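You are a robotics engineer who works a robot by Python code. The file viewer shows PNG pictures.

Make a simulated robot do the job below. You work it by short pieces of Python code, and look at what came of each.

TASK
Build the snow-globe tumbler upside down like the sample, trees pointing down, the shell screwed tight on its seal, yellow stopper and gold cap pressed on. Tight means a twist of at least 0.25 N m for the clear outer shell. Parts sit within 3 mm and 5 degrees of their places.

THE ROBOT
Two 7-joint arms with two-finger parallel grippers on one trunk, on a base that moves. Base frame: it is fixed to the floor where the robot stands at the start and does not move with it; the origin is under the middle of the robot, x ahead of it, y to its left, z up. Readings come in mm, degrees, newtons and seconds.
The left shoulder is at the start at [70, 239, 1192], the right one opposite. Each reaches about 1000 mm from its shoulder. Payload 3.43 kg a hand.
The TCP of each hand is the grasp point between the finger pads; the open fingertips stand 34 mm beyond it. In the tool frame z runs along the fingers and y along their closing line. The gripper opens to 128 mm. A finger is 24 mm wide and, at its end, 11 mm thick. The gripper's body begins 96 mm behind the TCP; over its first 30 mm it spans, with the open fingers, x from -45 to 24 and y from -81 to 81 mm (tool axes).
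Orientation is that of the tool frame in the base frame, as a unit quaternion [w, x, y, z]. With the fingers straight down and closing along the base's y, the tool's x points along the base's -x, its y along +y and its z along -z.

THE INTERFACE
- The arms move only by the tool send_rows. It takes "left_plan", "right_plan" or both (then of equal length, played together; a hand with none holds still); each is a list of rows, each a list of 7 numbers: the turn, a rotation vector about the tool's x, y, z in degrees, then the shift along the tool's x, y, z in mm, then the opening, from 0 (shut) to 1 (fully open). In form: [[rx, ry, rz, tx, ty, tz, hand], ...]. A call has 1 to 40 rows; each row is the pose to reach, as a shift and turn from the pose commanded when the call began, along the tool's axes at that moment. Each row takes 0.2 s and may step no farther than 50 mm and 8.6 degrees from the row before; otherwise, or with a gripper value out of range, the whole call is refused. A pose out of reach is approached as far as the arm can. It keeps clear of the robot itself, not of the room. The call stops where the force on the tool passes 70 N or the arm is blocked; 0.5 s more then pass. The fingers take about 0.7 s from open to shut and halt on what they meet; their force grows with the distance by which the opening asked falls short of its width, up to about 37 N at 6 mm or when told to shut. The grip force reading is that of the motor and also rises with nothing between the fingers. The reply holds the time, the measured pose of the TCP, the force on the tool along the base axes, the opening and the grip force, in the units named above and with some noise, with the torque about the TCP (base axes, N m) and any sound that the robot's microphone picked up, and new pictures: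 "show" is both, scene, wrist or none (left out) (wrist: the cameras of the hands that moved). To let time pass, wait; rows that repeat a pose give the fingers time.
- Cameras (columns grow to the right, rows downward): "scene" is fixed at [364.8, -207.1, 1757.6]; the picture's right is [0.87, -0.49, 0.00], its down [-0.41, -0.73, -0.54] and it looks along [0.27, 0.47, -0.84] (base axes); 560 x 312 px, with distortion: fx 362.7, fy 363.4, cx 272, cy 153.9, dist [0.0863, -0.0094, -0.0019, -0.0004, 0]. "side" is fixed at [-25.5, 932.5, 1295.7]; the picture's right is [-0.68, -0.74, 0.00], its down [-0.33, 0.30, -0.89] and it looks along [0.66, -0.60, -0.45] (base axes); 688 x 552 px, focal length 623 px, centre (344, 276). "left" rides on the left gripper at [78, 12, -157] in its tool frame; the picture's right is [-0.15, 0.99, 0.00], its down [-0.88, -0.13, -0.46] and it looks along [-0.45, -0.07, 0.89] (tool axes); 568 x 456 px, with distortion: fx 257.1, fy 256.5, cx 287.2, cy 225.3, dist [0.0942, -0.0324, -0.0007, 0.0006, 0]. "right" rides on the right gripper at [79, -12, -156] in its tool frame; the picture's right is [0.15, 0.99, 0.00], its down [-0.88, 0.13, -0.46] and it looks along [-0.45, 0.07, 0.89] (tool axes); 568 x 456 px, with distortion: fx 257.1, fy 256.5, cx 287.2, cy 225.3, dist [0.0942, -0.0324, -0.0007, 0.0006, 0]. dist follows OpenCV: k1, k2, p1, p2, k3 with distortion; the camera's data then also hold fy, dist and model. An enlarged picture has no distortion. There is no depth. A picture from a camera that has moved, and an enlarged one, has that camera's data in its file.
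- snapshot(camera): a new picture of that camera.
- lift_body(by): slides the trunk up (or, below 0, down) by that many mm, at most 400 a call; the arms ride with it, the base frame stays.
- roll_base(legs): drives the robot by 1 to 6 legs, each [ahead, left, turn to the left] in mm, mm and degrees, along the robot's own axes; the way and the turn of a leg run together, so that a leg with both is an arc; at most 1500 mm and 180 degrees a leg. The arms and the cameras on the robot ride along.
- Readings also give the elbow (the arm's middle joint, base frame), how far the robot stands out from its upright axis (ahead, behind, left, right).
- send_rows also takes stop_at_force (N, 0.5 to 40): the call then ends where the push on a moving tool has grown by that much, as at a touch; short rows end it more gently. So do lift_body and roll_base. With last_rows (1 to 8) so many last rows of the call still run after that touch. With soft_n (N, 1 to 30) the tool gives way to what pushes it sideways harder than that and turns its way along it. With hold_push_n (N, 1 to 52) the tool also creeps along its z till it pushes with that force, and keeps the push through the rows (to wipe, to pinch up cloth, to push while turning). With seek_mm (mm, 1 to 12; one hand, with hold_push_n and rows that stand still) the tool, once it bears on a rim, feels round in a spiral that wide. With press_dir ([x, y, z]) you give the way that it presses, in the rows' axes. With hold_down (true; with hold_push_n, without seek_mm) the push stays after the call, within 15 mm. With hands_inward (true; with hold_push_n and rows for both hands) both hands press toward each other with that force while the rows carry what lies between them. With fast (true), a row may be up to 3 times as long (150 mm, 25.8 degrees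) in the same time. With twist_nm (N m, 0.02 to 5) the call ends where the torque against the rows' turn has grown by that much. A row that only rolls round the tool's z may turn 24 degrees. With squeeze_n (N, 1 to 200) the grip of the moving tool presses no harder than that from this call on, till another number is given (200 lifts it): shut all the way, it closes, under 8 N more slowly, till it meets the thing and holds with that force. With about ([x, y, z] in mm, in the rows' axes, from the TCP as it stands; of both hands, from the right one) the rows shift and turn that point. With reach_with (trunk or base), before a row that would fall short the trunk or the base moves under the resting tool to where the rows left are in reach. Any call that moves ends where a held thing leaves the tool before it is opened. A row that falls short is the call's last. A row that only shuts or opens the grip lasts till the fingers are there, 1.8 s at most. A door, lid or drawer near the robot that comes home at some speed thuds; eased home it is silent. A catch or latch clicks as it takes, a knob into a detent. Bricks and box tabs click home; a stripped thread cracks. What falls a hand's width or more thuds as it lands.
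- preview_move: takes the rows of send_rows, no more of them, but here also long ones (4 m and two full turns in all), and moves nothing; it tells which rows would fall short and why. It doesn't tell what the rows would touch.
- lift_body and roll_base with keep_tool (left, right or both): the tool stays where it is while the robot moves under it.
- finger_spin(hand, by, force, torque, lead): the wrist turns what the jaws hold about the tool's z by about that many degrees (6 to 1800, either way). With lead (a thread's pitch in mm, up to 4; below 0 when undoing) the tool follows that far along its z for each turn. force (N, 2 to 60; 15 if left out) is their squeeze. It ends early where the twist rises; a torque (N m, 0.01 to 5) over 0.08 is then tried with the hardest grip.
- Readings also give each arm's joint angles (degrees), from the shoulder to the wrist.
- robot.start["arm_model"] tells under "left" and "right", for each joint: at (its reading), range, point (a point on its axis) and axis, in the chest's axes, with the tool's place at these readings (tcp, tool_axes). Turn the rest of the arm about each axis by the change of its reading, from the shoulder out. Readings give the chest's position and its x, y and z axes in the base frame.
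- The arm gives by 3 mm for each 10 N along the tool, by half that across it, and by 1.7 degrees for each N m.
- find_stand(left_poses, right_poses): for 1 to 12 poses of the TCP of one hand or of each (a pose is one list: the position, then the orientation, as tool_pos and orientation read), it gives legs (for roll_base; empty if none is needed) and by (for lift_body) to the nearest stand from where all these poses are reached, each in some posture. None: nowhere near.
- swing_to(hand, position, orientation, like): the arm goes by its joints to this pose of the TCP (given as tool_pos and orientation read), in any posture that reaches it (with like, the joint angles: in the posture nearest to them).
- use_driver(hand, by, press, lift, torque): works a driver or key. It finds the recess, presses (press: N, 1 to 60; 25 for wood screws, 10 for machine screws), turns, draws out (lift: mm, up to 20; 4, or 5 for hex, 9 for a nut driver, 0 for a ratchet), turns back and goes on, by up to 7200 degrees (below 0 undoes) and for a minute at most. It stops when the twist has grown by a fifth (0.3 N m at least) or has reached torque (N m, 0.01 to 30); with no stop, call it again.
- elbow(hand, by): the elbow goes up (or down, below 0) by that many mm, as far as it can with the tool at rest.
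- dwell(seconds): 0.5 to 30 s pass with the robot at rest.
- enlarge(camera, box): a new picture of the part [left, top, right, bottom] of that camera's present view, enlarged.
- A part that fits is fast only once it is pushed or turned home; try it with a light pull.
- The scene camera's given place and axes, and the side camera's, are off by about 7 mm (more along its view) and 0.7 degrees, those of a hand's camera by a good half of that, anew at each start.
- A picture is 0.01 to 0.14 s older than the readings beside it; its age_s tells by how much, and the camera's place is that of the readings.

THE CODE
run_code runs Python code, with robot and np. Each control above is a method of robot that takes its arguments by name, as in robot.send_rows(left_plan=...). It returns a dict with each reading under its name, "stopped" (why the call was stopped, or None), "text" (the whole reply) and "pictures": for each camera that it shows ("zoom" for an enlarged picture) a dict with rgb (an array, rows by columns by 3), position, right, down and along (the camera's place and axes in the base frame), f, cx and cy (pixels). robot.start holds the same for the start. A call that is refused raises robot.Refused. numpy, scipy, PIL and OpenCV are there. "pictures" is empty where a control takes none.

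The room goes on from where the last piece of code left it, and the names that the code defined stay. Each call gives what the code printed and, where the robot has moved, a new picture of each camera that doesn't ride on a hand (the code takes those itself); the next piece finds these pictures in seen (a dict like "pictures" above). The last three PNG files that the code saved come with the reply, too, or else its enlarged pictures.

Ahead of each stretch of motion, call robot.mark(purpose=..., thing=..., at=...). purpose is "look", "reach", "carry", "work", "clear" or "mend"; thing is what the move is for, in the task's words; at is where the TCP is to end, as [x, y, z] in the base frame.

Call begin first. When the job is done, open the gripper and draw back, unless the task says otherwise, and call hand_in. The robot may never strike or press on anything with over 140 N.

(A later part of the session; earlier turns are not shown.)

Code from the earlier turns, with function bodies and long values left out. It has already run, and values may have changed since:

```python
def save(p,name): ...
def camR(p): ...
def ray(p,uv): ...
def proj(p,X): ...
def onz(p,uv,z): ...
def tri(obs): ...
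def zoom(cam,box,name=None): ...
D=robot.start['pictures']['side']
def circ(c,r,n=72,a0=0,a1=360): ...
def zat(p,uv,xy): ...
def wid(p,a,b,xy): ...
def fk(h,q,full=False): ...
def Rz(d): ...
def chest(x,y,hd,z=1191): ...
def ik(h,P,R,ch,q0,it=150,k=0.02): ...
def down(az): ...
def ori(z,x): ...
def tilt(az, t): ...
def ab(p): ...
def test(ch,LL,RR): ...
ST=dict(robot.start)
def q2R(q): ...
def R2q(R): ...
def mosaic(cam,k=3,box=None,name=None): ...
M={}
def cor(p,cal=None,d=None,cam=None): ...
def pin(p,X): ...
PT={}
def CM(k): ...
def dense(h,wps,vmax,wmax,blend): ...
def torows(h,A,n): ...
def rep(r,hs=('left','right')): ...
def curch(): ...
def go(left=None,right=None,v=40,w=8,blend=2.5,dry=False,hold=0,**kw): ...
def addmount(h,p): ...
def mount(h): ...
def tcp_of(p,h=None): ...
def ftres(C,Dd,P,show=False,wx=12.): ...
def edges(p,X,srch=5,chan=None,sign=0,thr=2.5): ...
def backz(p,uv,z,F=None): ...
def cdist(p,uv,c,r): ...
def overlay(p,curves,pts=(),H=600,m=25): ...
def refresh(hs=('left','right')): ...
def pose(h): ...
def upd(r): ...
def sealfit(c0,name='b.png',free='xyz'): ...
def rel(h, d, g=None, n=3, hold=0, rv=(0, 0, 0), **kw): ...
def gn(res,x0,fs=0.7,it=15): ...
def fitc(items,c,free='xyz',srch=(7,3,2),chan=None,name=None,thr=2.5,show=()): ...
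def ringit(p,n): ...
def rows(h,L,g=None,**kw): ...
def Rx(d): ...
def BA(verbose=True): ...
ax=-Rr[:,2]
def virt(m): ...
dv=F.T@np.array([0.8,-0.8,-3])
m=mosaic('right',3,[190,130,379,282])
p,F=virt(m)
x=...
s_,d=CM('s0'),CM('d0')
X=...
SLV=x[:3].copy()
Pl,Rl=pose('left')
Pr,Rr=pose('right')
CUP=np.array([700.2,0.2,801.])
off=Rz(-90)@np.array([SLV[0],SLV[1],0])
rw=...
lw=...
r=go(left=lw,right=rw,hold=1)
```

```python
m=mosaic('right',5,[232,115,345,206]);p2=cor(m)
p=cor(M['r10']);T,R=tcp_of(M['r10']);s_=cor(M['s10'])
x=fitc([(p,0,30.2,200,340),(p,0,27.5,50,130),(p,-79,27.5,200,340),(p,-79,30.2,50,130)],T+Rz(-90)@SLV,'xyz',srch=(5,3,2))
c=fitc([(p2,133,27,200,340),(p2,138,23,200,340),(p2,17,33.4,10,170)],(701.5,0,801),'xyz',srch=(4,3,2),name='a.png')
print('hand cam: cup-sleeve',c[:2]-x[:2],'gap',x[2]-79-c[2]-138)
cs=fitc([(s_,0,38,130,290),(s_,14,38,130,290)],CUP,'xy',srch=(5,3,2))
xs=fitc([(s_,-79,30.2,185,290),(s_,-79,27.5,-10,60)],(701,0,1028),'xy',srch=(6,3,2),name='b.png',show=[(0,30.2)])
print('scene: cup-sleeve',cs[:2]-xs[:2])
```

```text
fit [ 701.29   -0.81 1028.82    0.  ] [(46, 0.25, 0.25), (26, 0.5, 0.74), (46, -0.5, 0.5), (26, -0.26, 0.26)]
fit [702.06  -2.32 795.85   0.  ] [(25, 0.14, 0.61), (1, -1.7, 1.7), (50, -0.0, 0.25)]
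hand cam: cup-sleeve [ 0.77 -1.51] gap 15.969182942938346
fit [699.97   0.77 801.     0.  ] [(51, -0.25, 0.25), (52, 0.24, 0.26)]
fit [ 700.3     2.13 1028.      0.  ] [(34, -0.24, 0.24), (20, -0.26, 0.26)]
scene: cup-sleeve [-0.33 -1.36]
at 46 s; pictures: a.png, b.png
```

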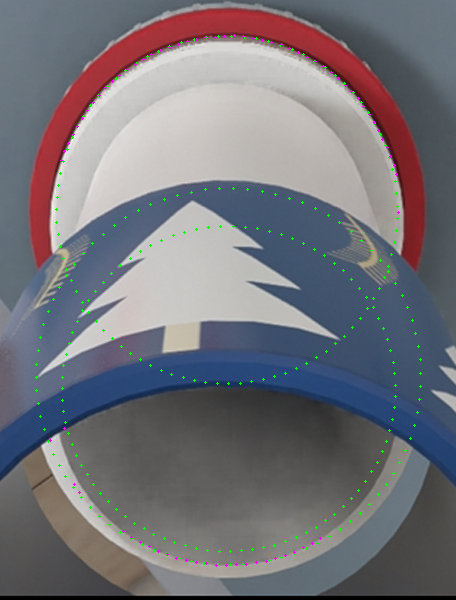

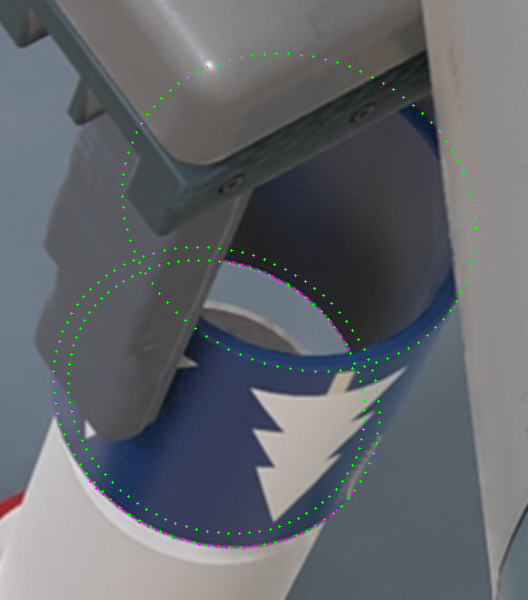

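```python
c=fitc([(p2,133,27,200,340),(p2,138,23,200,340),(p2,17,33.4,10,170)],(701.8,-3,799.5),'xyz',srch=(3,2,2),name='a.png',show=[(28,27),(0,38)])
print('hand cam: cup-sleeve',c[:2]-x[:2],'gap',x[2]-79-c[2]-138)
```

```text
fit [701.86  -2.56 800.73   0.  ] [(45, 0.24, 0.24), (46, -0.26, 0.26), (37, -0.25, 0.74)]
hand cam: cup-sleeve [ 0.57 -1.74] gap 11.086881778849147
at 46 s; pictures: a.png
```

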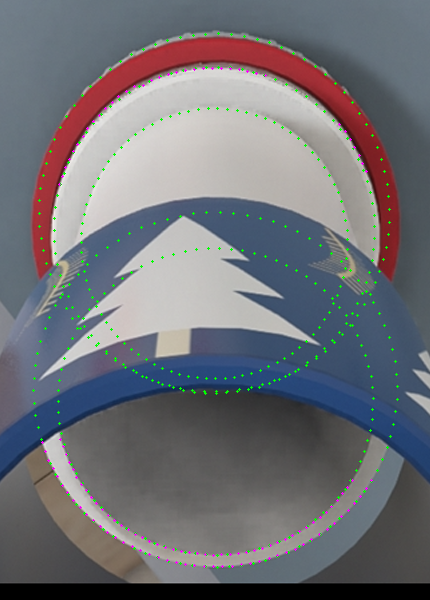

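```python
L=[(0.3,-1.6,-z) for z in [3,7,11,15,20,30,40,50,60,70,80,90,100,110,115,118,119.5,121,122,123,124]]
r=rows('right',L,stop_at_force=4)
M['r11']=mosaic('right',3,[190,60,379,282],'a.png')
M['s11']=mosaic('scene',6,[300,195,393,255],'b.png')
```

```text
t 51.8 stopped: None chest [2.9, 2.3, 1192.2]
  right [700.93  -1.15 907.95] z [0.0, 0.006, -1.0] az -90.3 F [-1.4, -0.3, 4.4] T [0.07, 0.03, -0.02] w 59.5 g 14.4 
    q [94.5, 8.1, -106.4, 68.6, -79.8, 76.5, -31.0] elb [497.0, -268.0, 1217.4]
  * right joints allow a turn about the tool's z of [220.0, -140.0]
    reading [700.9, 0.2, 907.6]
at 52 s; pictures: scene, side, a.png, b.png
```

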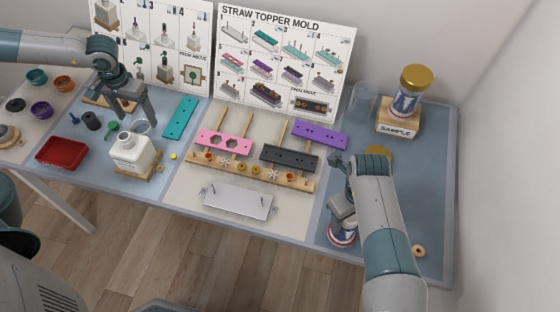

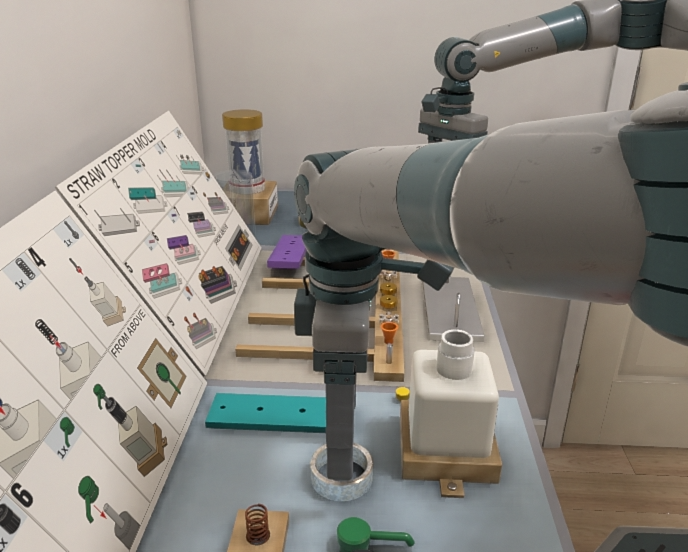

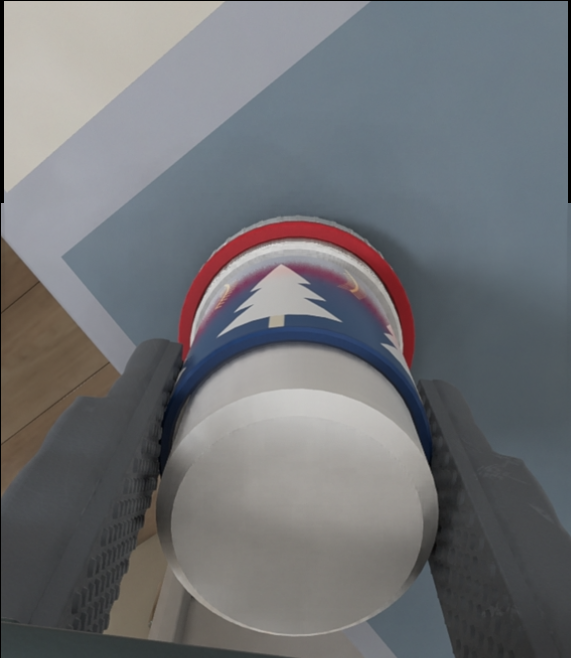

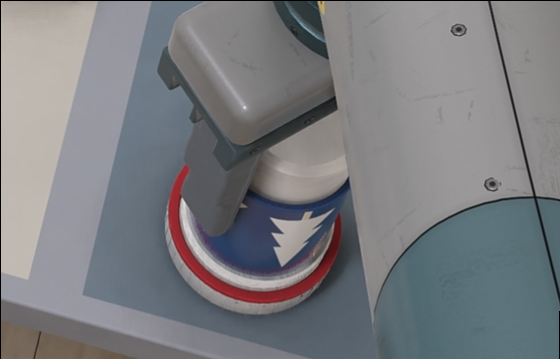

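```python
p=cor(M['l3']);T,R=tcp_of(M['l3']);d=CM('d0');s_=CM('s0')
g0=fitc([(d,0,33,230,400),(d,-22,33,50,220),(s_,0,33,10,170)],(346,596,822),'xyzr',srch=(6,3,2),name='b.png',show=[(0,27.5)])
g=fitc([(p,0,33+g0[3],-50,140),(p,0,27.5,150,300),(p,-22,27.5,-30,120),(p,-22,33+g0[3],180,270)],onz(p,(480,456),822),'xyz',srch=(6,3,2),name='a.png');print(g[:3]-T,ST['left_tool_pos'],pose('left')[0])
def holdR(phi,t): return tilt(phi,t)@Rz(180)
RH=holdR(45,60);zH=RH[:,2]
corner=np.array([-12,0,34.])
PH=np.array([700.2+2,0.2+2,802.8])-RH@corner;print(PH,RH)
rw=[((701,-1,1000),down(-90),None),((625,-75,1000),holdR(60,20),None),(PH-zH*110,RH,104)]
go(right=rw,dry=True)
for st in [(150,-30,-20,1191),(165,-25,-20,1191)]:
    ch=chest(*st);print(st)
    for n,h,P,R_,q in [('hold','right',PH,RH,[50,30,-60,110,-50,40,30]),('shell','left',(976,306,925),down(135),[85,50,-92,60,-90,85,0]),('stop','left',(394,450,840),down(135),[68,101,-84,119,-94,74,-26])]:
        q,e,pts=ik(h,P,R_,ch,q);print(n,round(e,1),q.round(0),pts[3].round(0),ab(pts[3]).round(0))
```

```text
fit [348.87 594.88 820.32  -0.02] [(51, 0.03, 0.27), (55, 0.01, 0.02), (43, 0.0, 0.76)]
fit [346.59 600.73 816.94   0.  ] [(62, 0.76, 0.76), (48, 0.02, 0.22), (50, -0.25, 0.25), (30, -0.98, 0.99)]
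[ -1.39   3.82 -66.65] [346.5, 598.2, 885.9] [347.75 596.91 883.62]
[685.62 -14.38 830.19] [[ 0.35  0.71  0.61]
 [ 0.35 -0.71  0.61]
 [ 0.87  0.   -0.5 ]]
r 2 [700.  -2. 971.] [ 0.    0.01 -1.  ] e 0.0 [  97.    9. -101.   68.  -79.   83.  -32.] elb [ 494. -271. 1240.] wr [ 699.   -4. 1207.]
r 5 [ 662.  -38. 1000.] [ 0.07  0.16 -0.98] e 0.0 [ 99.  22. -98.  87. -81.  76. -10.] elb [ 474. -367. 1252.] wr [ 646.  -77. 1232.]
r 8 [625. -75. 983.] [ 0.24  0.36 -0.9 ] e 0.0 [ 94.  37. -95. 108. -95.  62.  15.] elb [ 430. -468. 1214.] wr [ 569. -160. 1196.]
r 11 [620. -80. 921.] [ 0.49  0.55 -0.68] e 0.0 [  74.   46.  -88.  119. -130.   45.   34.] elb [ 378. -522. 1105.] wr [ 506. -210. 1081.]
r 14 [618. -82. 885.] [ 0.61  0.61 -0.5 ] e 0.0 [  45.   45.  -63.  120. -147.   43.   30.] elb [ 307. -519.  973.] wr [ 474. -226. 1003.]
15 every row is in reach
(150, -30, -20, 1191)
hold 0.0 [  27.    7.  -57.  111. -152.   57.    2.] [ 318. -377.  818.] [ -42. -491.  818.]
shell 0.0 [ 89.  57. -95.  60. -87.  85. -22.] [ 654.  405. 1187.] [ 749. -176. 1187.]
stop 0.0 [  47.  129. -109.  143. -122.   38.   -0.] [ 237.  567. 1352.] [ 568.  233. 1352.]
(165, -25, -20, 1191)
hold 0.0 [  24.    8.  -55.  114. -153.   59.    1.] [ 315. -369.  809.] [ -38. -484.  809.]
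shell 0.0 [ 90.  59. -95.  65. -88.  85. -19.] [ 660.  423. 1188.] [ 766. -168. 1188.]
stop 3.9 [  48.  130. -112.  144. -125.   38.    0.] [ 239.  570. 1352.] [ 572.  234. 1352.]
at 52 s; pictures: scene, side, b.png, a.png
```

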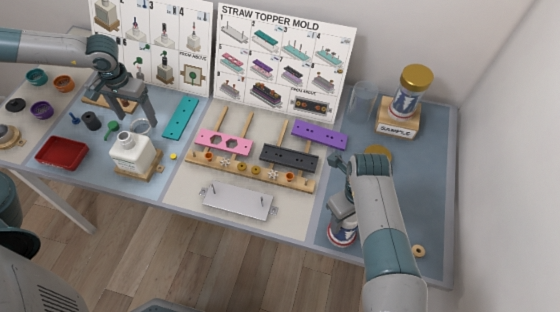

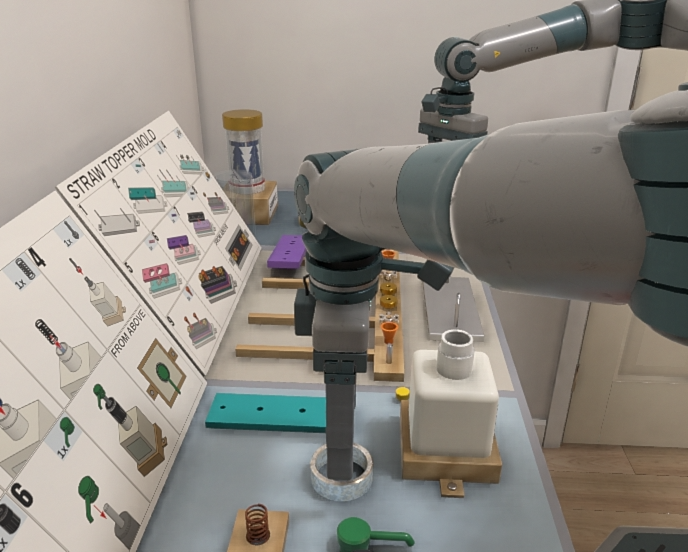

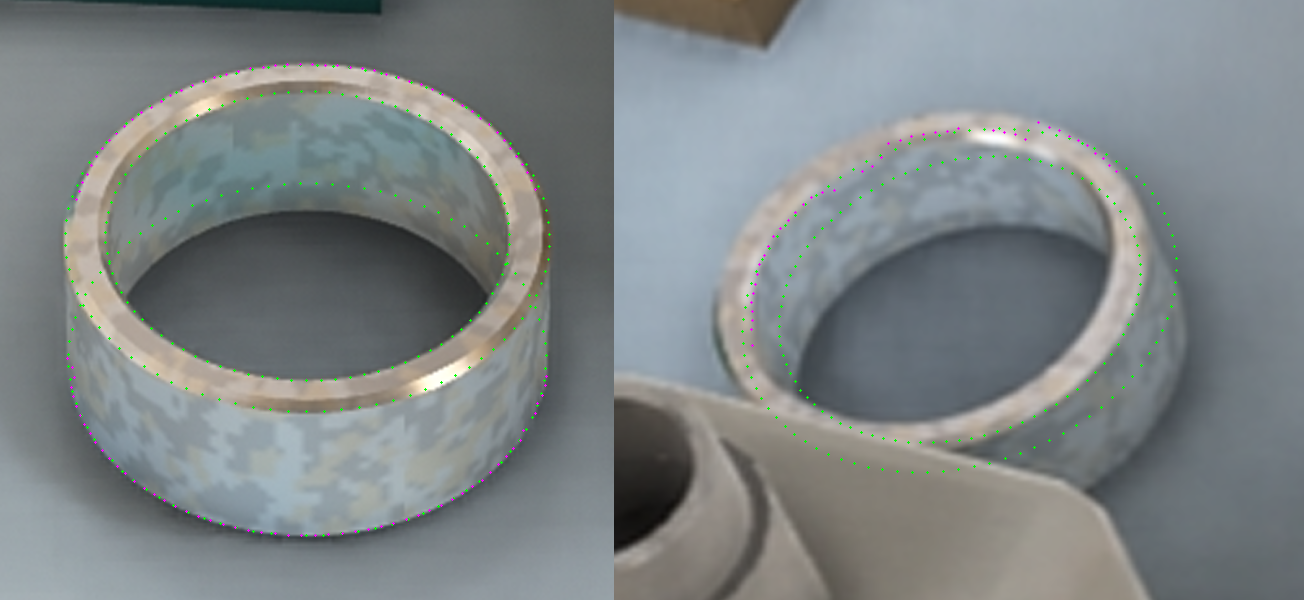

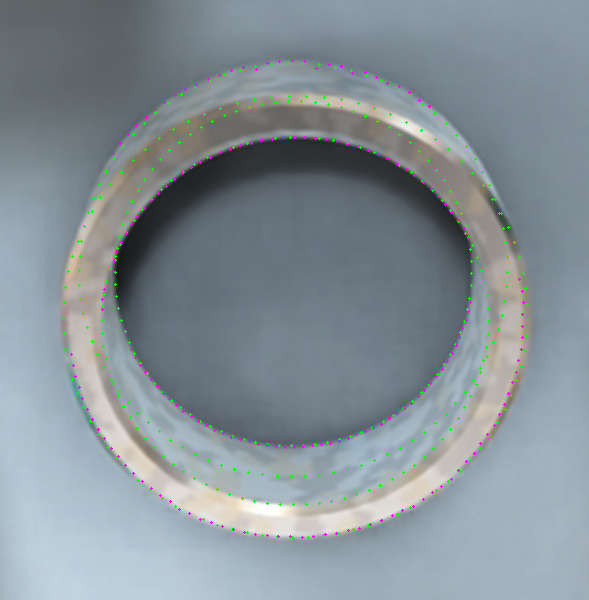

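```python
robot.mark(purpose='clear',thing='tree sleeve',at=[float(a) for a in PH-zH*120])
r=rows('right',[(0,0,1,92),(0,0,1,92)])
assert r['right_grip_width']>80
rw=[((701,-1,1010),down(-90),None),((625,-75,1005),holdR(60,20),None),(PH-zH*120,RH,104)]
r=go(right=rw)
robot.mark(purpose='reach',thing='glitter ring',at=[345,599,839])
r=rows('left',[(-1.5,1.2,-4),(-3,2.5,-9)]+[(-3,2.5,-z) for z in (14,19,24,29,34,39,43,45)],stop_at_force=4)
m=mosaic('left',3,[190,110,379,262]);p,F=virt(m)
def glitit(p): return [(p,-1,33,-90,90),(p,-1,27.4,110,250),(p,-23,27.4,-70,70),(p,-23,33,135,225)]
x=fitc(glitit(p),(0,0,-15),'xyz',srch=(10,4,2),name='a.png')
M['r12']=mosaic('right',2.5,[100,60,480,310],'b.png')
```

```text
t 53.0 stopped: None chest [3.3, 2.2, 1192.1]
  right [701.79  -0.78 905.15] z [-0.001, 0.005, -1.0] az -90.3 F [-0.3, 0.7, -0.7] T [-0.01, -0.01, 0.01] w 91.5 g 0.1 
    q [94.4, 8.1, -106.5, 68.7, -79.9, 76.5, -30.9] elb [497.6, -268.3, 1215.0]
  * right joints allow a turn about the tool's z of [220.0, -140.0]
    reading [699.6, -0.7, 905.5]
t 57.3 stopped: None chest [2.8, 1.4, 1191.8]
  right [610.85 -86.06 891.73] z [0.608, 0.617, -0.5] az -134.6 F [0.7, -0.6, -0.4] T [-0.03, -0.02, -0.01] w 102.6 g 0.1 
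    q [63.4, 49.7, -87.6, 122.3, -158.7, 35.7, 53.4] elb [340.3, -549.3, 1059.7]
  * right joints allow a turn about the tool's z of [210.0, -230.0]
t 59.7 stopped: None chest [2.8, 1.4, 1191.8]
  left [343.98 598.42 838.67] z [0.006, 0.0, -1.0] az 45.0 F [-1.5, 0.3, 0.2] T [0.01, -0.03, -0.01] w 95.5 g 0.1 
    q [64.5, 99.5, -87.9, 116.8, -97.3, 67.0, -116.0] elb [37.6, 666.0, 1210.6]
  * left joints allow a turn about the tool's z of [50.0, -280.0]
    reading [343.9, 599.8, 839.9]
fit [  2.14   0.98 -19.81   0.  ] [(51, 0.63, 0.63), (45, 0.31, 0.32), (46, -0.69, 0.69), (30, -0.66, 0.66)]
at 60 s; pictures: scene, side, a.png, b.png
```

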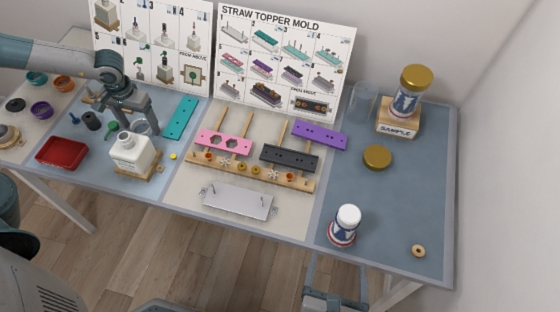

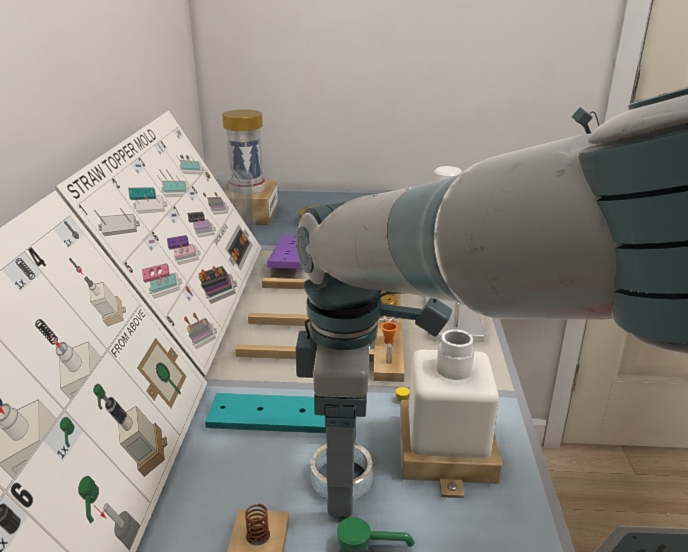

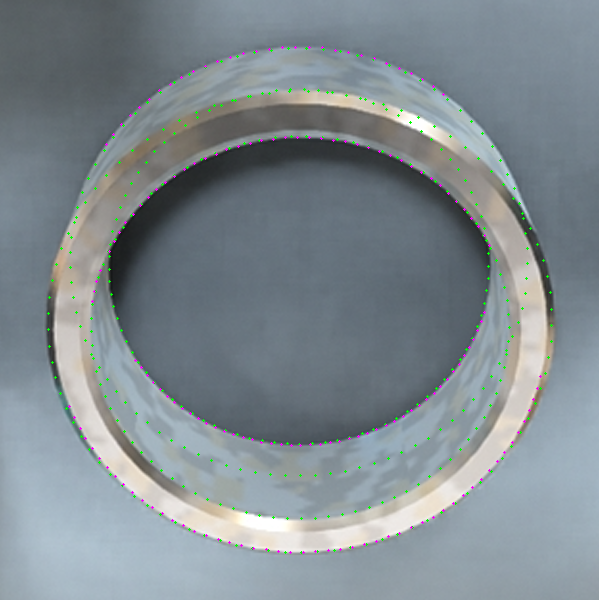

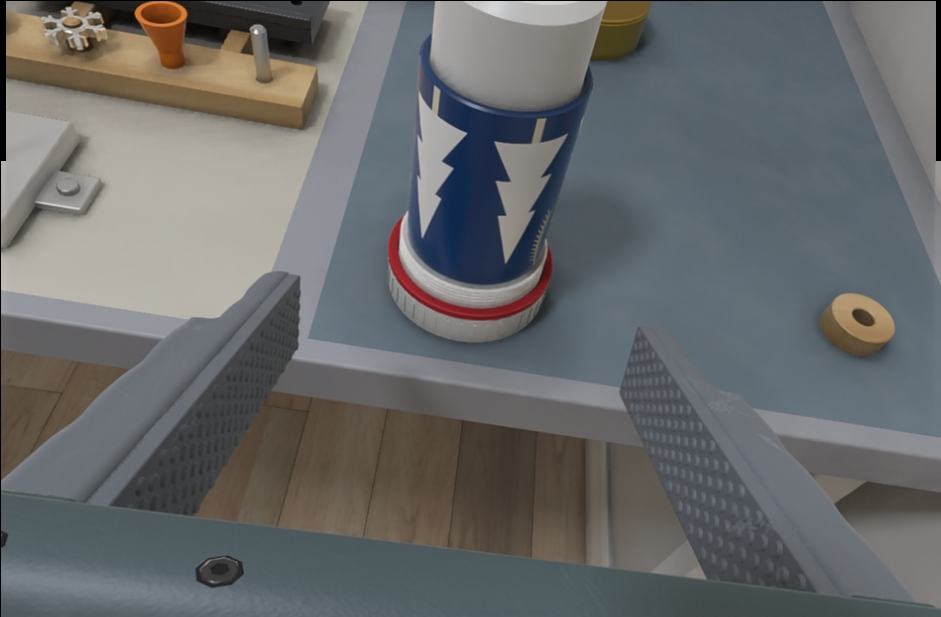

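```python
dv=F.T@np.array([1,1,0])
r=rows('left',[(*dv,78),(*dv,78),(*dv,0),(*dv,0)],squeeze_n=15)
assert 62<r['left_grip_width']<68 and r['left_finger_force']>10
m=mosaic('left',3,[190,110,379,262]);p,F=virt(m)
x=fitc(glitit(p),(1,0,-19),'xyz',srch=(6,4,2));GL=x[:3].copy()
robot.mark(purpose='carry',thing='glitter ring',at=[700,0,948])
lw=[((346,598,1030),down(45),None),(CUP+[-15,25,235],down(90),None),(CUP+[0,0,215],None,None,20),(CUP+[0,0,192],None,None,15)]
go(left=lw,dry=True)
```

```text
t 62.0 stopped: None chest [2.9, 1.4, 1191.8]
  left [345.84 599.47 839.4 ] z [0.002, -0.002, -1.0] az 45.1 F [0.3, 0.0, 0.3] T [-0.02, 0.03, 0.04] w 65.5 g 14.5 
    q [64.4, 99.4, -87.8, 116.5, -97.2, 67.2, -116.2] elb [41.9, 665.5, 1209.3]
  * left_mean force [-0.05, -0.11, -0.13]
  * right_mean force [-0.19, -0.27, -0.04]
  * left joints allow a turn about the tool's z of [50.0, -280.0]
    reading [343.6, 600.1, 838.8]
fit [  0.82  -0.34 -19.21   0.  ] [(53, 0.55, 0.55), (46, 0.35, 0.35), (46, -0.49, 0.49), (30, -0.88, 0.88)]
l 2 [346. 599. 906.] [ 0. -0. -1.] e 0.0 [  65.  101.  -78.  118.  -92.   77. -117.] elb [  24.  666. 1221.] wr [ 346.  599. 1142.]
l 5 [ 351.  590. 1013.] [ 0. -0. -1.] e 0.0 [  64.  102.  -59.  119.  -83.   92. -116.] elb [  21.  665. 1234.] wr [ 351.  590. 1249.]
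l 8 [ 402.  504. 1031.] [ 0.  0. -1.] e 0.0 [ 62.  88. -48. 123. -83. 102. -92.] elb [ 115.  667. 1192.] wr [ 402.  504. 1267.]
l 11 [ 461.  404. 1032.] [ 0.  0. -1.] e 0.0 [ 84.  72. -69. 123. -84. 104. -69.] elb [ 231.  637. 1186.] wr [ 461.  404. 1268.]
l 14 [ 521.  303. 1033.] [ 0.  0. -1.] e 0.0 [100.  56. -91. 117. -81.  94. -51.] elb [ 328.  579. 1238.] wr [ 521.  303. 1269.]
l 17 [ 580.  202. 1034.] [ 0.  0. -1.] e 0.0 [105.  40. -99. 106. -79.  88. -40.] elb [ 406.  492. 1278.] wr [ 580.  202. 1270.]
l 20 [ 640.  102. 1035.] [ 0.  0. -1.] e 0.0 [ 105.   24. -101.   89.  -76.   85.  -33.] elb [ 459.  387. 1291.] wr [ 640.  102. 1271.]
l 23 [ 690.   17. 1027.] [ 0.  0. -1.] e 0.0 [ 103.   10. -102.   70.  -75.   85.  -32.] elb [ 486.  286. 1282.] wr [ 690.   17. 1263.]
l 26 [700.   0. 996.] [ 0.  0. -1.] e 0.0 [ 100.    8. -102.   67.  -77.   84.  -33.] elb [ 492.  265. 1259.] wr [ 700.    0. 1232.]
l 27 [700.   0. 993.] [ 0.  0. -1.] e 0.0 [  99.    8. -102.   67.  -77.   84.  -33.] elb [ 492.  265. 1256.] wr [ 700.    0. 1229.]
28 every row is in reach
at 62 s; pictures: scene, side, 221_zoom.png
```

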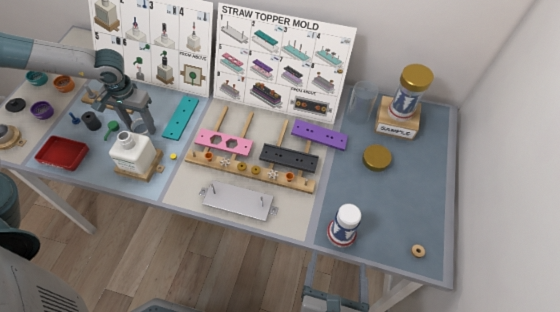

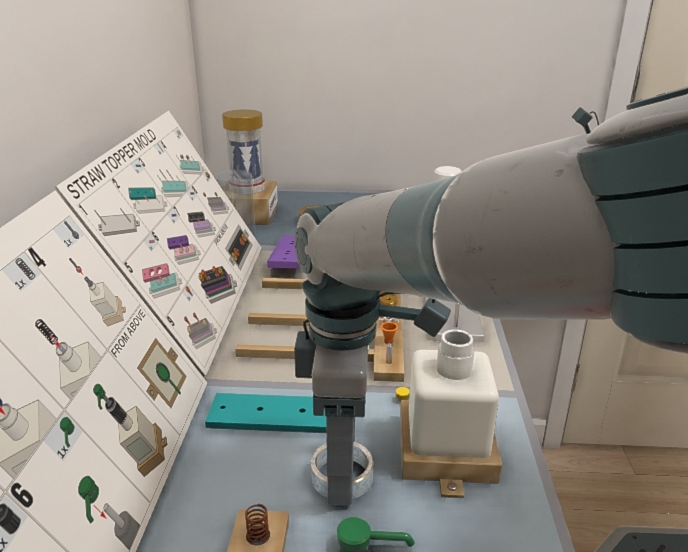

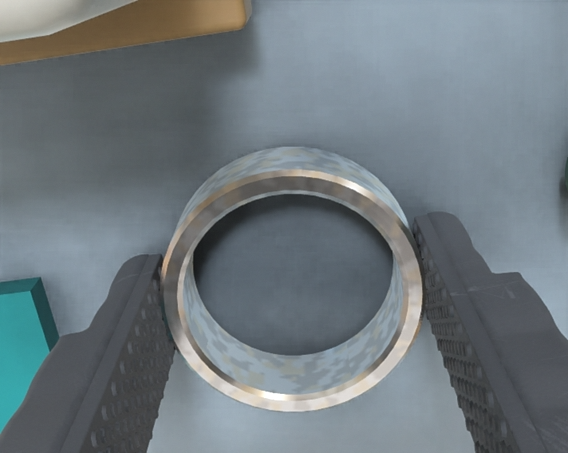

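```python
r=go(left=lw,hold=1)
M['l4']=mosaic('left',3,[190,60,379,262],'a.png')
M['d12']=mosaic('side',6,[390,135,504,245],'b.png')
M['r13']=mosaic('right',3,[210,0,399,215],'c.png')
```

```text
t 68.6 stopped: None chest [4.9, -0.7, 1191.7]
  left [698.15  -0.86 991.15] z [0.005, -0.001, -1.0] az 89.8 F [0.4, 0.0, -0.4] T [0.01, 0.02, 0.01] w 65.5 g 13.9 
    q [90.6, 9.5, -84.4, 70.2, -91.9, 95.3, -29.4] elb [499.0, 275.7, 1199.4]
  * left joints allow a turn about the tool's z of [140.0, -200.0]
at 69 s; pictures: scene, side, a.png, b.png, c.png
```

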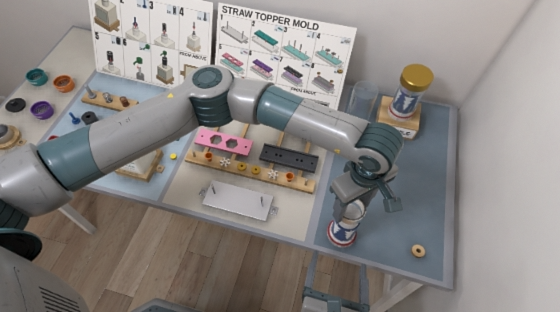

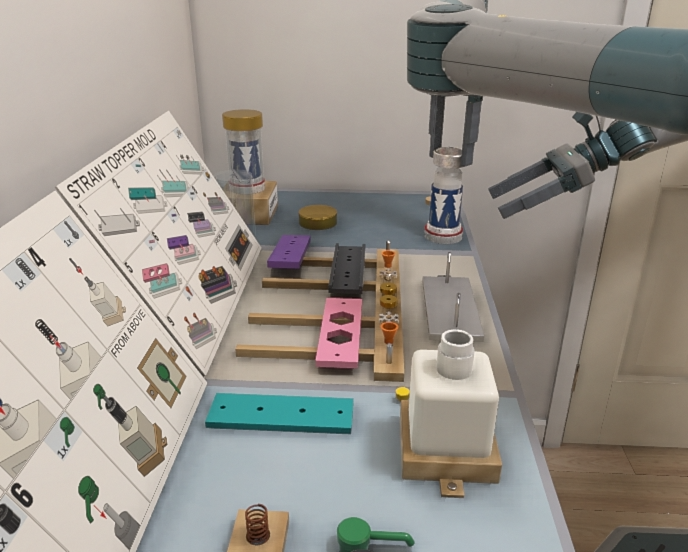

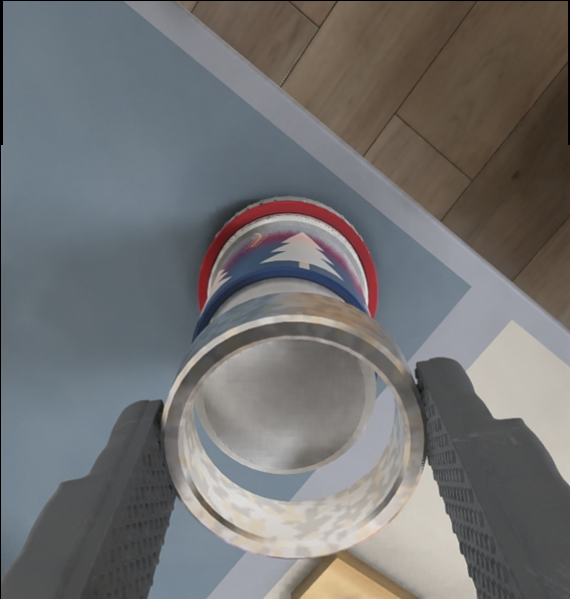

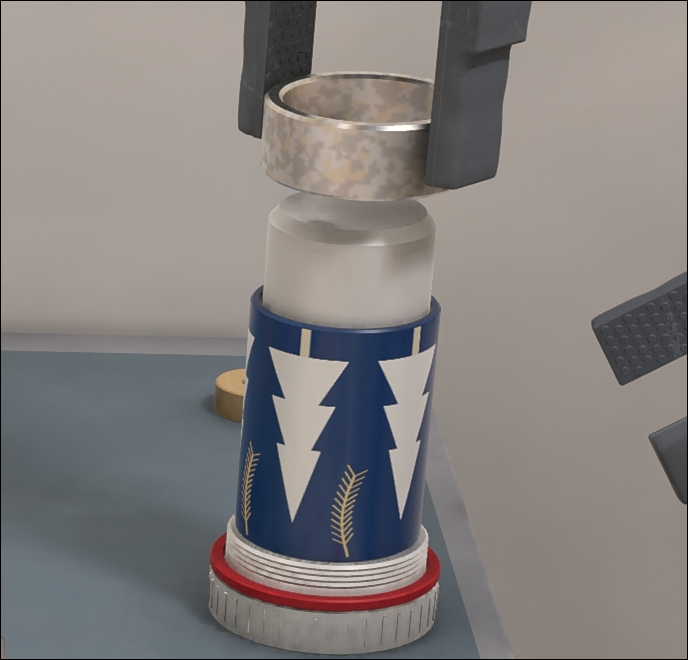

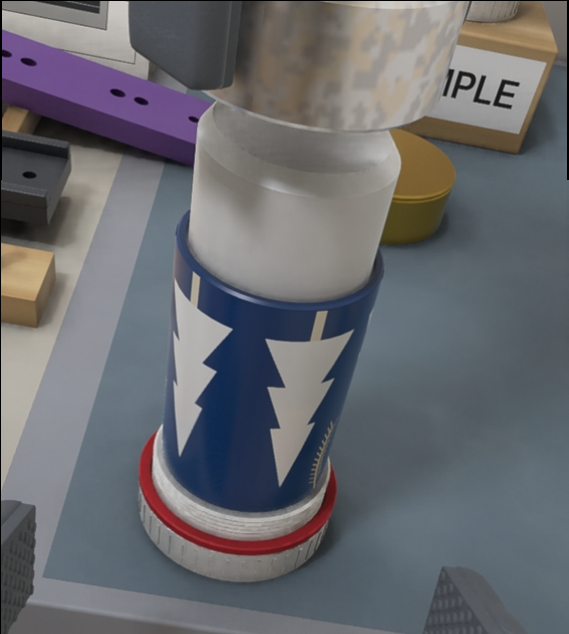

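```python
p=cor(M['l4']);T,R=tcp_of(M['l4']);d=cor(M['d12'])
x=fitc([(p,-1,33,0,180),(p,-1,27.4,200,340),(p,-23,27.4,20,160),(p,-23,33,225,315)],T+Rz(90)@GL,'xyz',srch=(5,3,2))
c=fitc([(p,133,27,20,160),(p,138,23,20,160)],onz(p,(286,395),x[2]-24-14)-[0,0,138],'xyz',srch=(3,2,2),name='a.png',show=[(17,38),(107,30.2)])
print('cup-ring',c[:2]-x[:2],'gap',x[2]-24-c[2]-138)
cs=fitc([(d,0,38,60,200),(d,133,27,10,50),(d,133,27,215,250),(d,107,30.2,215,250),(d,107,30.2,10,50)],CUP,'xz',srch=(5,3,2))
xs=fitc([(d,-1,33,-70,50),(d,-1,33,50,170),(d,-23.5,33,45,170)],(699,0,976),'xz',srch=(7,3,2),name='b.png');print(cs-xs)
```

```text
fit [698.21  -1.32 974.02   0.  ] [(57, 0.47, 0.53), (33, -0.45, 0.7), (46, -1.13, 1.17), (16, 0.75, 0.99)]
fit [701.43  -1.16 800.3    0.  ] [(43, 0.25, 0.25), (43, -0.23, 0.23)]
cup-ring [3.22 0.15] gap 11.726609929008077
fit [699.56   0.2  801.62   0.  ] [(46, -0.1, 0.22), (9, -0.03, 0.71), (6, 1.03, 1.38), (9, -0.74, 0.74), (11, -1.28, 1.28)]
fit [696.57   0.   976.98   0.  ] [(35, -0.25, 0.27), (33, -0.48, 0.48), (26, 0.64, 0.77)]
[   2.99    0.2  -175.36    0.  ]
at 69 s; pictures: a.png, b.png
```

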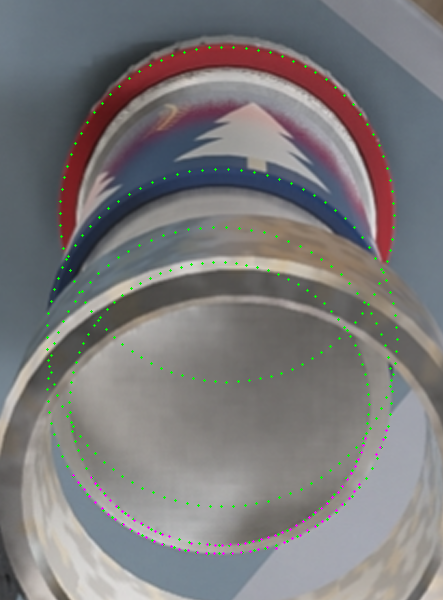

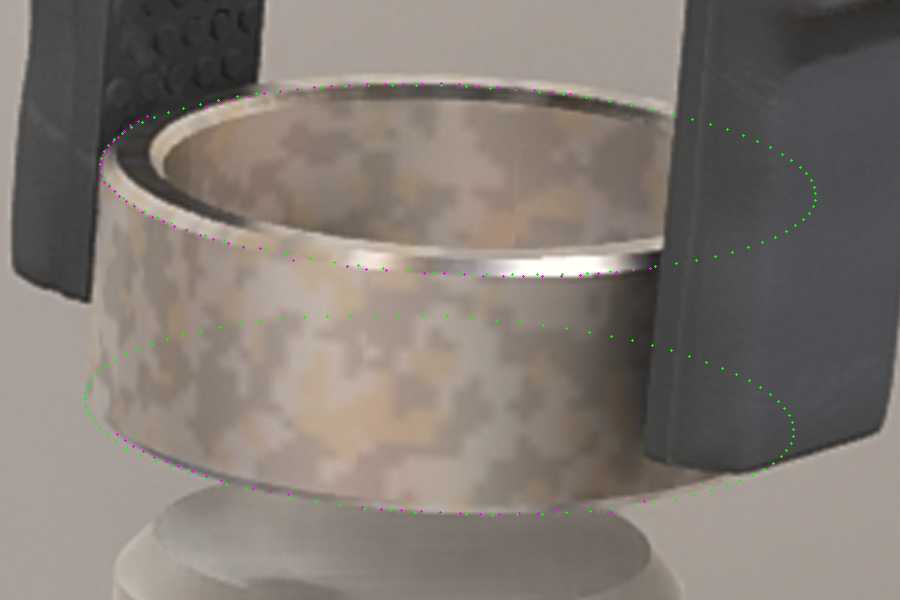

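```python
L=[(2,0.1,-2.5)]+[(3.1,0.2,-z) for z in [6,10,14,18,23,28,33,37,40,42,43.5,44.5,45.5,46.5,47.5]]
r=rows('left',L,stop_at_force=4)
M['d13']=mosaic('side',6,[390,135,504,245],'b.png')
M['s13']=mosaic('scene',6,[335,60,445,140],'a.png')
M['d14']=mosaic('side',8,[200,105,286,215],'c.png')
```

```text
t 72.2 stopped: stopped in row 16 (left hand): the force on the tool changed by as much as was asked; the commanded pose now lies on the row's line, as far along as the tool got chest [4.9, -0.7, 1191.7]
  left [701.63   0.35 946.12] z [0.003, -0.001, -1.0] az 89.9 F [-0.8, 0.5, 0.5] T [0.01, 0.02, -0.03] w 65.5 g 14.6 
    q [87.5, 9.3, -86.0, 69.6, -94.1, 92.3, -30.0] elb [500.0, 277.5, 1178.3]
  * left joints allow a turn about the tool's z of [140.0, -200.0]
  * stopped in row 16 (left hand) the force on the tool changed by as much as was asked; the commanded pose now lies on the row's line, as far along as the tool got
    reading [700.1, 0.3, 949.0]
at 72 s; pictures: scene, side, b.png, a.png, c.png
```

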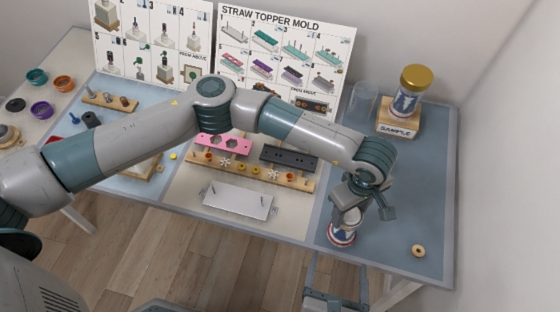

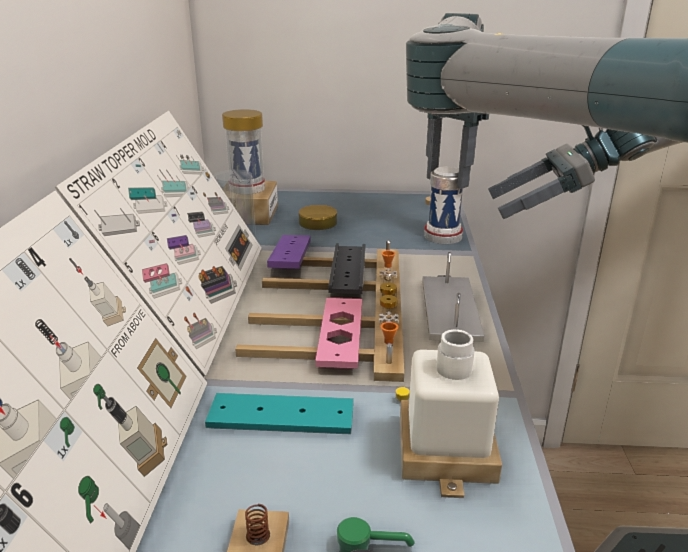

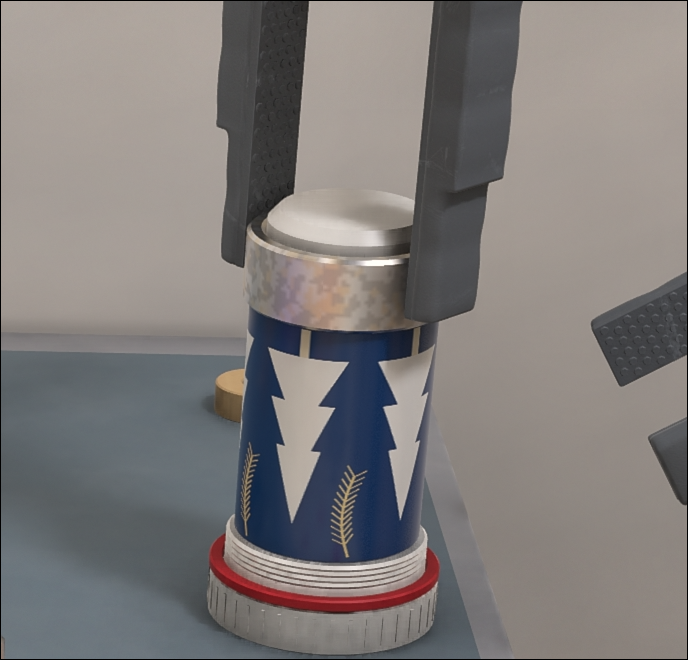

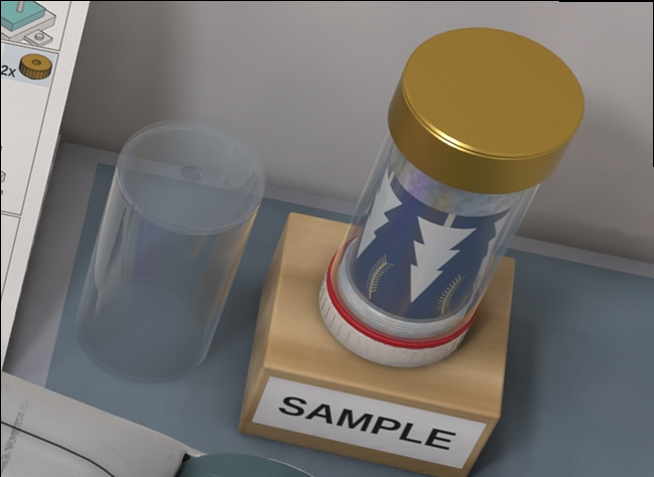

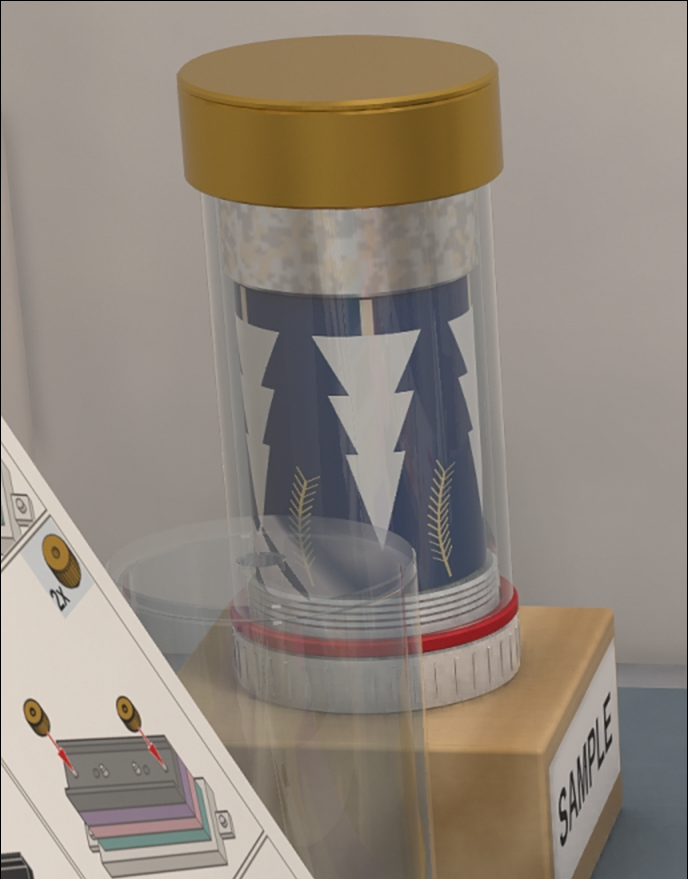

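```python
s_=cor(M['s13']);d=cor(M['d14'])
SH,e=tri([(s_,(191,173)),(d,(259,559))]);print(SH,e,ab(SH))
x=fitc([(s_,0,36,20,170),(d,0,36,230,380),(s_,-127,36,170,300)],SH,'xyzr',srch=(4,3,2),thr=1.2,name='a.png')
print('board top',[ (X:=tri([(CM('s0'),(1021,72)),(cor(D,cam='side'),(169,111))]))],ab(X[0]))
print('board bot',[ (X:=tri([(CM('s0'),(931,452)),(CM('d0'),(214,473))]))],ab(X[0]))
print('sample',ab(PT['samp']),'cap',PT['cap'])
for st in [(140,-40,-20,1191),(150,-45,-18,1191),(135,-30,-22,1191),(140,-40,-20,1260)]:
    ch=chest(*st);print(st,ab(ch[0]),'Rsh',ab(ch[0]+ch[1]@[65,-240,0]))
    for n,h,P,R_,q in [('pre','right',PH-zH*120,RH,ST['right_joint angles']),('hold','right',PH,RH,ST['right_joint angles']),('shell','left',SH,down(135),[85,50,-92,60,-90,85,0]),('shellup','left',SH+[-30,-30,100],down(135),[85,50,-92,60,-90,85,0]),('cup','left',(700,0,1080),down(180),[85,50,-92,60,-90,85,0]),('stop','left',(394,450,840),down(135),[68,101,-84,119,-94,74,-26]),('stop up','left',(394,450,900),down(135),[68,101,-84,119,-94,74,-26])]:
        q,e,pts=ik(h,P,R_,ch,q);print('  ',n,round(e,1),q.round(0),pts[3].round(0),ab(pts[3]).round(0))
```

```text
[983.42 305.82 927.97] [0.0, 0.0] [ 911.63 -479.13  927.97]
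fit [983.5  305.98 927.81   1.11] [(36, -0.25, 0.27), (43, -0.03, 0.32), (41, 0.25, 0.45)]
board top [(array([ 996.71,  416.63, 1064.64]), [1.7, 1.7])] [ 999.37 -410.18 1064.64]
board bot [(array([891.3 , 312.7 , 806.76]), [0.7, 0.7])] [ 851.35 -409.13  806.76]
sample [ 908.84 -597.47 1018.79] cap [926.37 139.03 825.83]
(140, -40, -20, 1191) [  70.71 -127.28 1191.  ] Rsh [-119.33 -287.61 1191.  ]
   pre 0.0 [  27.   16.  -52.  129. -148.   67.    7.] [ 281. -449.  827.] [-119. -516.  827.]
   hold 0.0 [  29.    7.  -59.  109. -153.   56.    4.] [ 322. -385.  825.] [ -45. -500.  825.]
   shell 0.0 [ 89.  55. -95.  53. -87.  86. -27.] [ 654.  378. 1188.] [ 730. -195. 1188.]
   shellup 0.0 [ 103.   57. -102.   64.  -83.   92.  -18.] [ 638.  397. 1246.] [ 732. -171. 1246.]
   cup 0.0 [ 115.   47. -103.  117.  -72.   88.   88.] [ 655.  335. 1320.] [ 700. -226. 1320.]
   stop 0.0 [  45.  128. -107.  141. -119.   37.   -2.] [ 237.  556. 1356.] [ 561.  226. 1356.]
   stop up 0.0 [  41.  137.  -97.  144. -104.   38.  -14.] [ 207.  526. 1408.] [ 518.  225. 1408.]
(150, -45, -18, 1191) [  74.25 -137.88 1191.  ] Rsh [-110.08 -304.76 1191.  ]
   pre 0.0 [  23.   16.  -49.  132. -150.   70.    6.] [ 284. -440.  815.] [-110. -511.  815.]
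   hold 0.0 [  25.    7.  -55.  112. -155.   59.    3.] [ 323. -379.  813.] [ -40. -496.  813.]
   shell 0.0 [ 90.  53. -95.  54. -87.  86. -26.] [ 655.  382. 1188.] [ 733. -193. 1188.]
   shellup 0.0 [ 103.   56. -102.   65.  -83.   92.  -18.] [ 639.  400. 1248.] [ 735. -169. 1248.]
   cup 0.0 [ 115.   45. -102.  117.  -72.   87.   88.] [ 656.  335. 1323.] [ 701. -227. 1323.]
   stop 0.0 [  45.  128. -106.  141. -119.   38.   -4.] [ 230.  557. 1352.] [ 556.  231. 1352.]
   stop up 0.0 [  44.  136.  -96.  144. -103.   41.  -15.] [ 192.  528. 1396.] [ 509.  237. 1396.]
(135, -30, -22, 1191) [  74.25 -116.67 1191.  ] Rsh [-121.28 -270.28 1191.  ]
   pre 0.0 [  30.   17.  -55.  127. -146.   65.    8.] [ 276. -454.  839.] [-126. -516.  839.]
   hold 0.0 [  32.    7.  -61.  107. -151.   54.    5.] [ 319. -388.  835.] [ -48. -500.  835.]
   shell 0.0 [ 89.  57. -95.  54. -87.  86. -26.] [ 655.  384. 1188.] [ 735. -192. 1188.]
   shellup 0.0 [ 104.   59. -102.   65.  -83.   93.  -18.] [ 640.  402. 1245.] [ 737. -168. 1245.]
   cup 0.0 [ 115.   48. -103.  117.  -72.   88.   88.] [ 659.  336. 1317.] [ 704. -229. 1317.]
   stop 0.0 [  45.  130. -109.  142. -121.   36.    0.] [ 244.  561. 1358.] [ 569.  224. 1358.]
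   stop up 4.4 [  38.  138.  -99.  144. -107.   34.  -10.] [ 230.  525. 1422.] [ 534.  209. 1422.]
(140, -40, -20, 1260) [  70.71 -127.28 1260.  ] Rsh [-119.33 -287.61 1260.  ]
   pre 0.0 [  14.   13.  -46.  122. -148.   62.   -8.] [ 216. -401.  857.] [-131. -436.  857.]
   hold 0.0 [  20.    4.  -52.  101. -152.   50.  -10.] [ 273. -346.  863.] [ -52. -438.  863.]
   shell 0.0 [ 81.  53. -91.  50. -89.  81. -28.] [ 656.  371. 1219.] [ 726. -202. 1219.]
   shellup 0.0 [ 94.  58. -98.  66. -86.  88. -18.] [ 640.  401. 1276.] [ 736. -169. 1276.]
   cup 0.0 [ 105.   48. -101.  119.  -81.   85.   90.] [ 668.  336. 1338.] [ 710. -235. 1338.]
   stop 0.0 [  53.  120. -120.  136. -132.   36.    8.] [ 265.  579. 1361.] [ 597.  222. 1361.]
   stop up 0.0 [  46.  127. -108.  140. -121.   37.   -1.] [ 240.  560. 1416.] [ 565.  227. 1416.]
at 72 s; pictures: a.png
```

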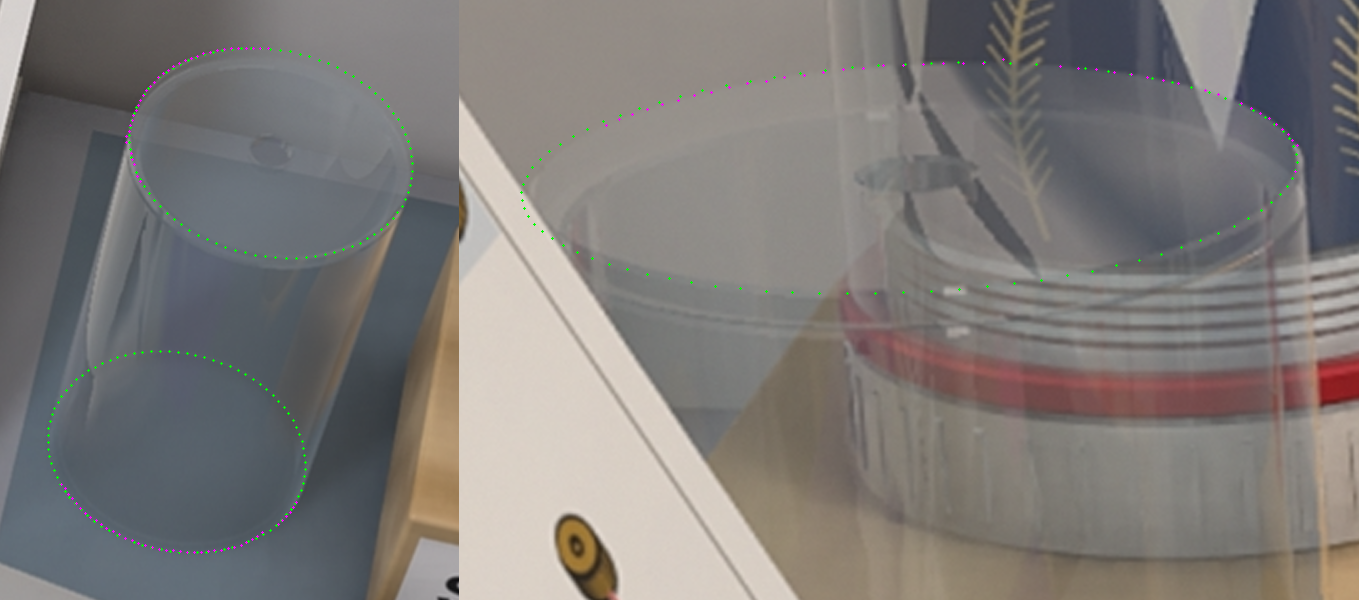

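```python
SH=x[:3].copy()
robot.mark(purpose='clear',thing='glitter ring',at=[740,45,1050])
r=rows('left',[(0,0,0,104)])
assert r['left_grip_width']>85
r=go(left=[((701.5,0.3,1020),down(90),None),((740,45,1050),down(110),None)],blend=2)
robot.mark(purpose='reach',thing='clear outer shell',at=[983.5,306,925])
r=upd(robot.roll_base(legs=[[143,-19,-20]],keep_tool='both'));rep(r);print(r['robot x, y, heading'],r['chest axes'])
```

```text
t 72.9 stopped: None chest [4.9, -0.7, 1191.7]
  left [701.76   0.68 945.88] z [0.002, -0.0, -1.0] az 89.9 F [0.1, 0.3, 0.1] T [-0.05, 0.01, -0.01] w 103.5 g 0.1 
    q [87.5, 9.3, -86.0, 69.5, -94.0, 92.4, -30.1] elb [500.0, 277.5, 1178.3]
  * left_mean force [-0.07, -0.03, 0.14]
  * right_mean force [-0.09, -0.17, -0.26]
  * left joints allow a turn about the tool's z of [140.0, -200.0]
    reading [700.2, 0.6, 948.8]
t 74.8 stopped: None chest [4.9, -0.6, 1191.7]
  left [ 739.48   45.73 1051.8 ] z [-0.004, -0.0, -1.0] az 110.0 F [-0.6, 0.3, -0.9] T [0.02, -0.02, 0.02] w 103.5 g 0.1 
    q [95.4, 9.7, -82.9, 59.6, -89.5, 99.6, -19.7] elb [494.2, 278.8, 1237.9]
  * left joints allow a turn about the tool's z of [150.0, -190.0]
t 78.6 stopped: None chest [139.4, -44.5, 1193.8]
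  left [ 737.32   41.98 1051.99] z [0.004, -0.0, -1.0] az 109.7 F [-0.3, 0.0, -0.1] T [-0.01, -0.01, 0.01] w 103.5 g 0.2 
    q [93.5, 53.5, -78.4, 115.1, -82.3, 102.2, 12.6] elb [660.6, 362.9, 1218.0]
  right [609.49 -90.76 891.43] z [0.612, 0.611, -0.502] az -135.1 F [0.9, 0.2, -0.3] T [0.0, 0.02, 0.01] w 102.6 g 0.0 
    q [60.4, 26.4, -91.6, 129.9, -162.9, 50.3, 51.3] elb [381.9, -562.6, 994.0]
[135.2, -43.3, -20.4] [[0.9376, -0.3478, -0.0039], [0.3478, 0.9376, -0.0009], [0.004, -0.0005, 1.0]]
at 79 s; pictures: scene, side
```

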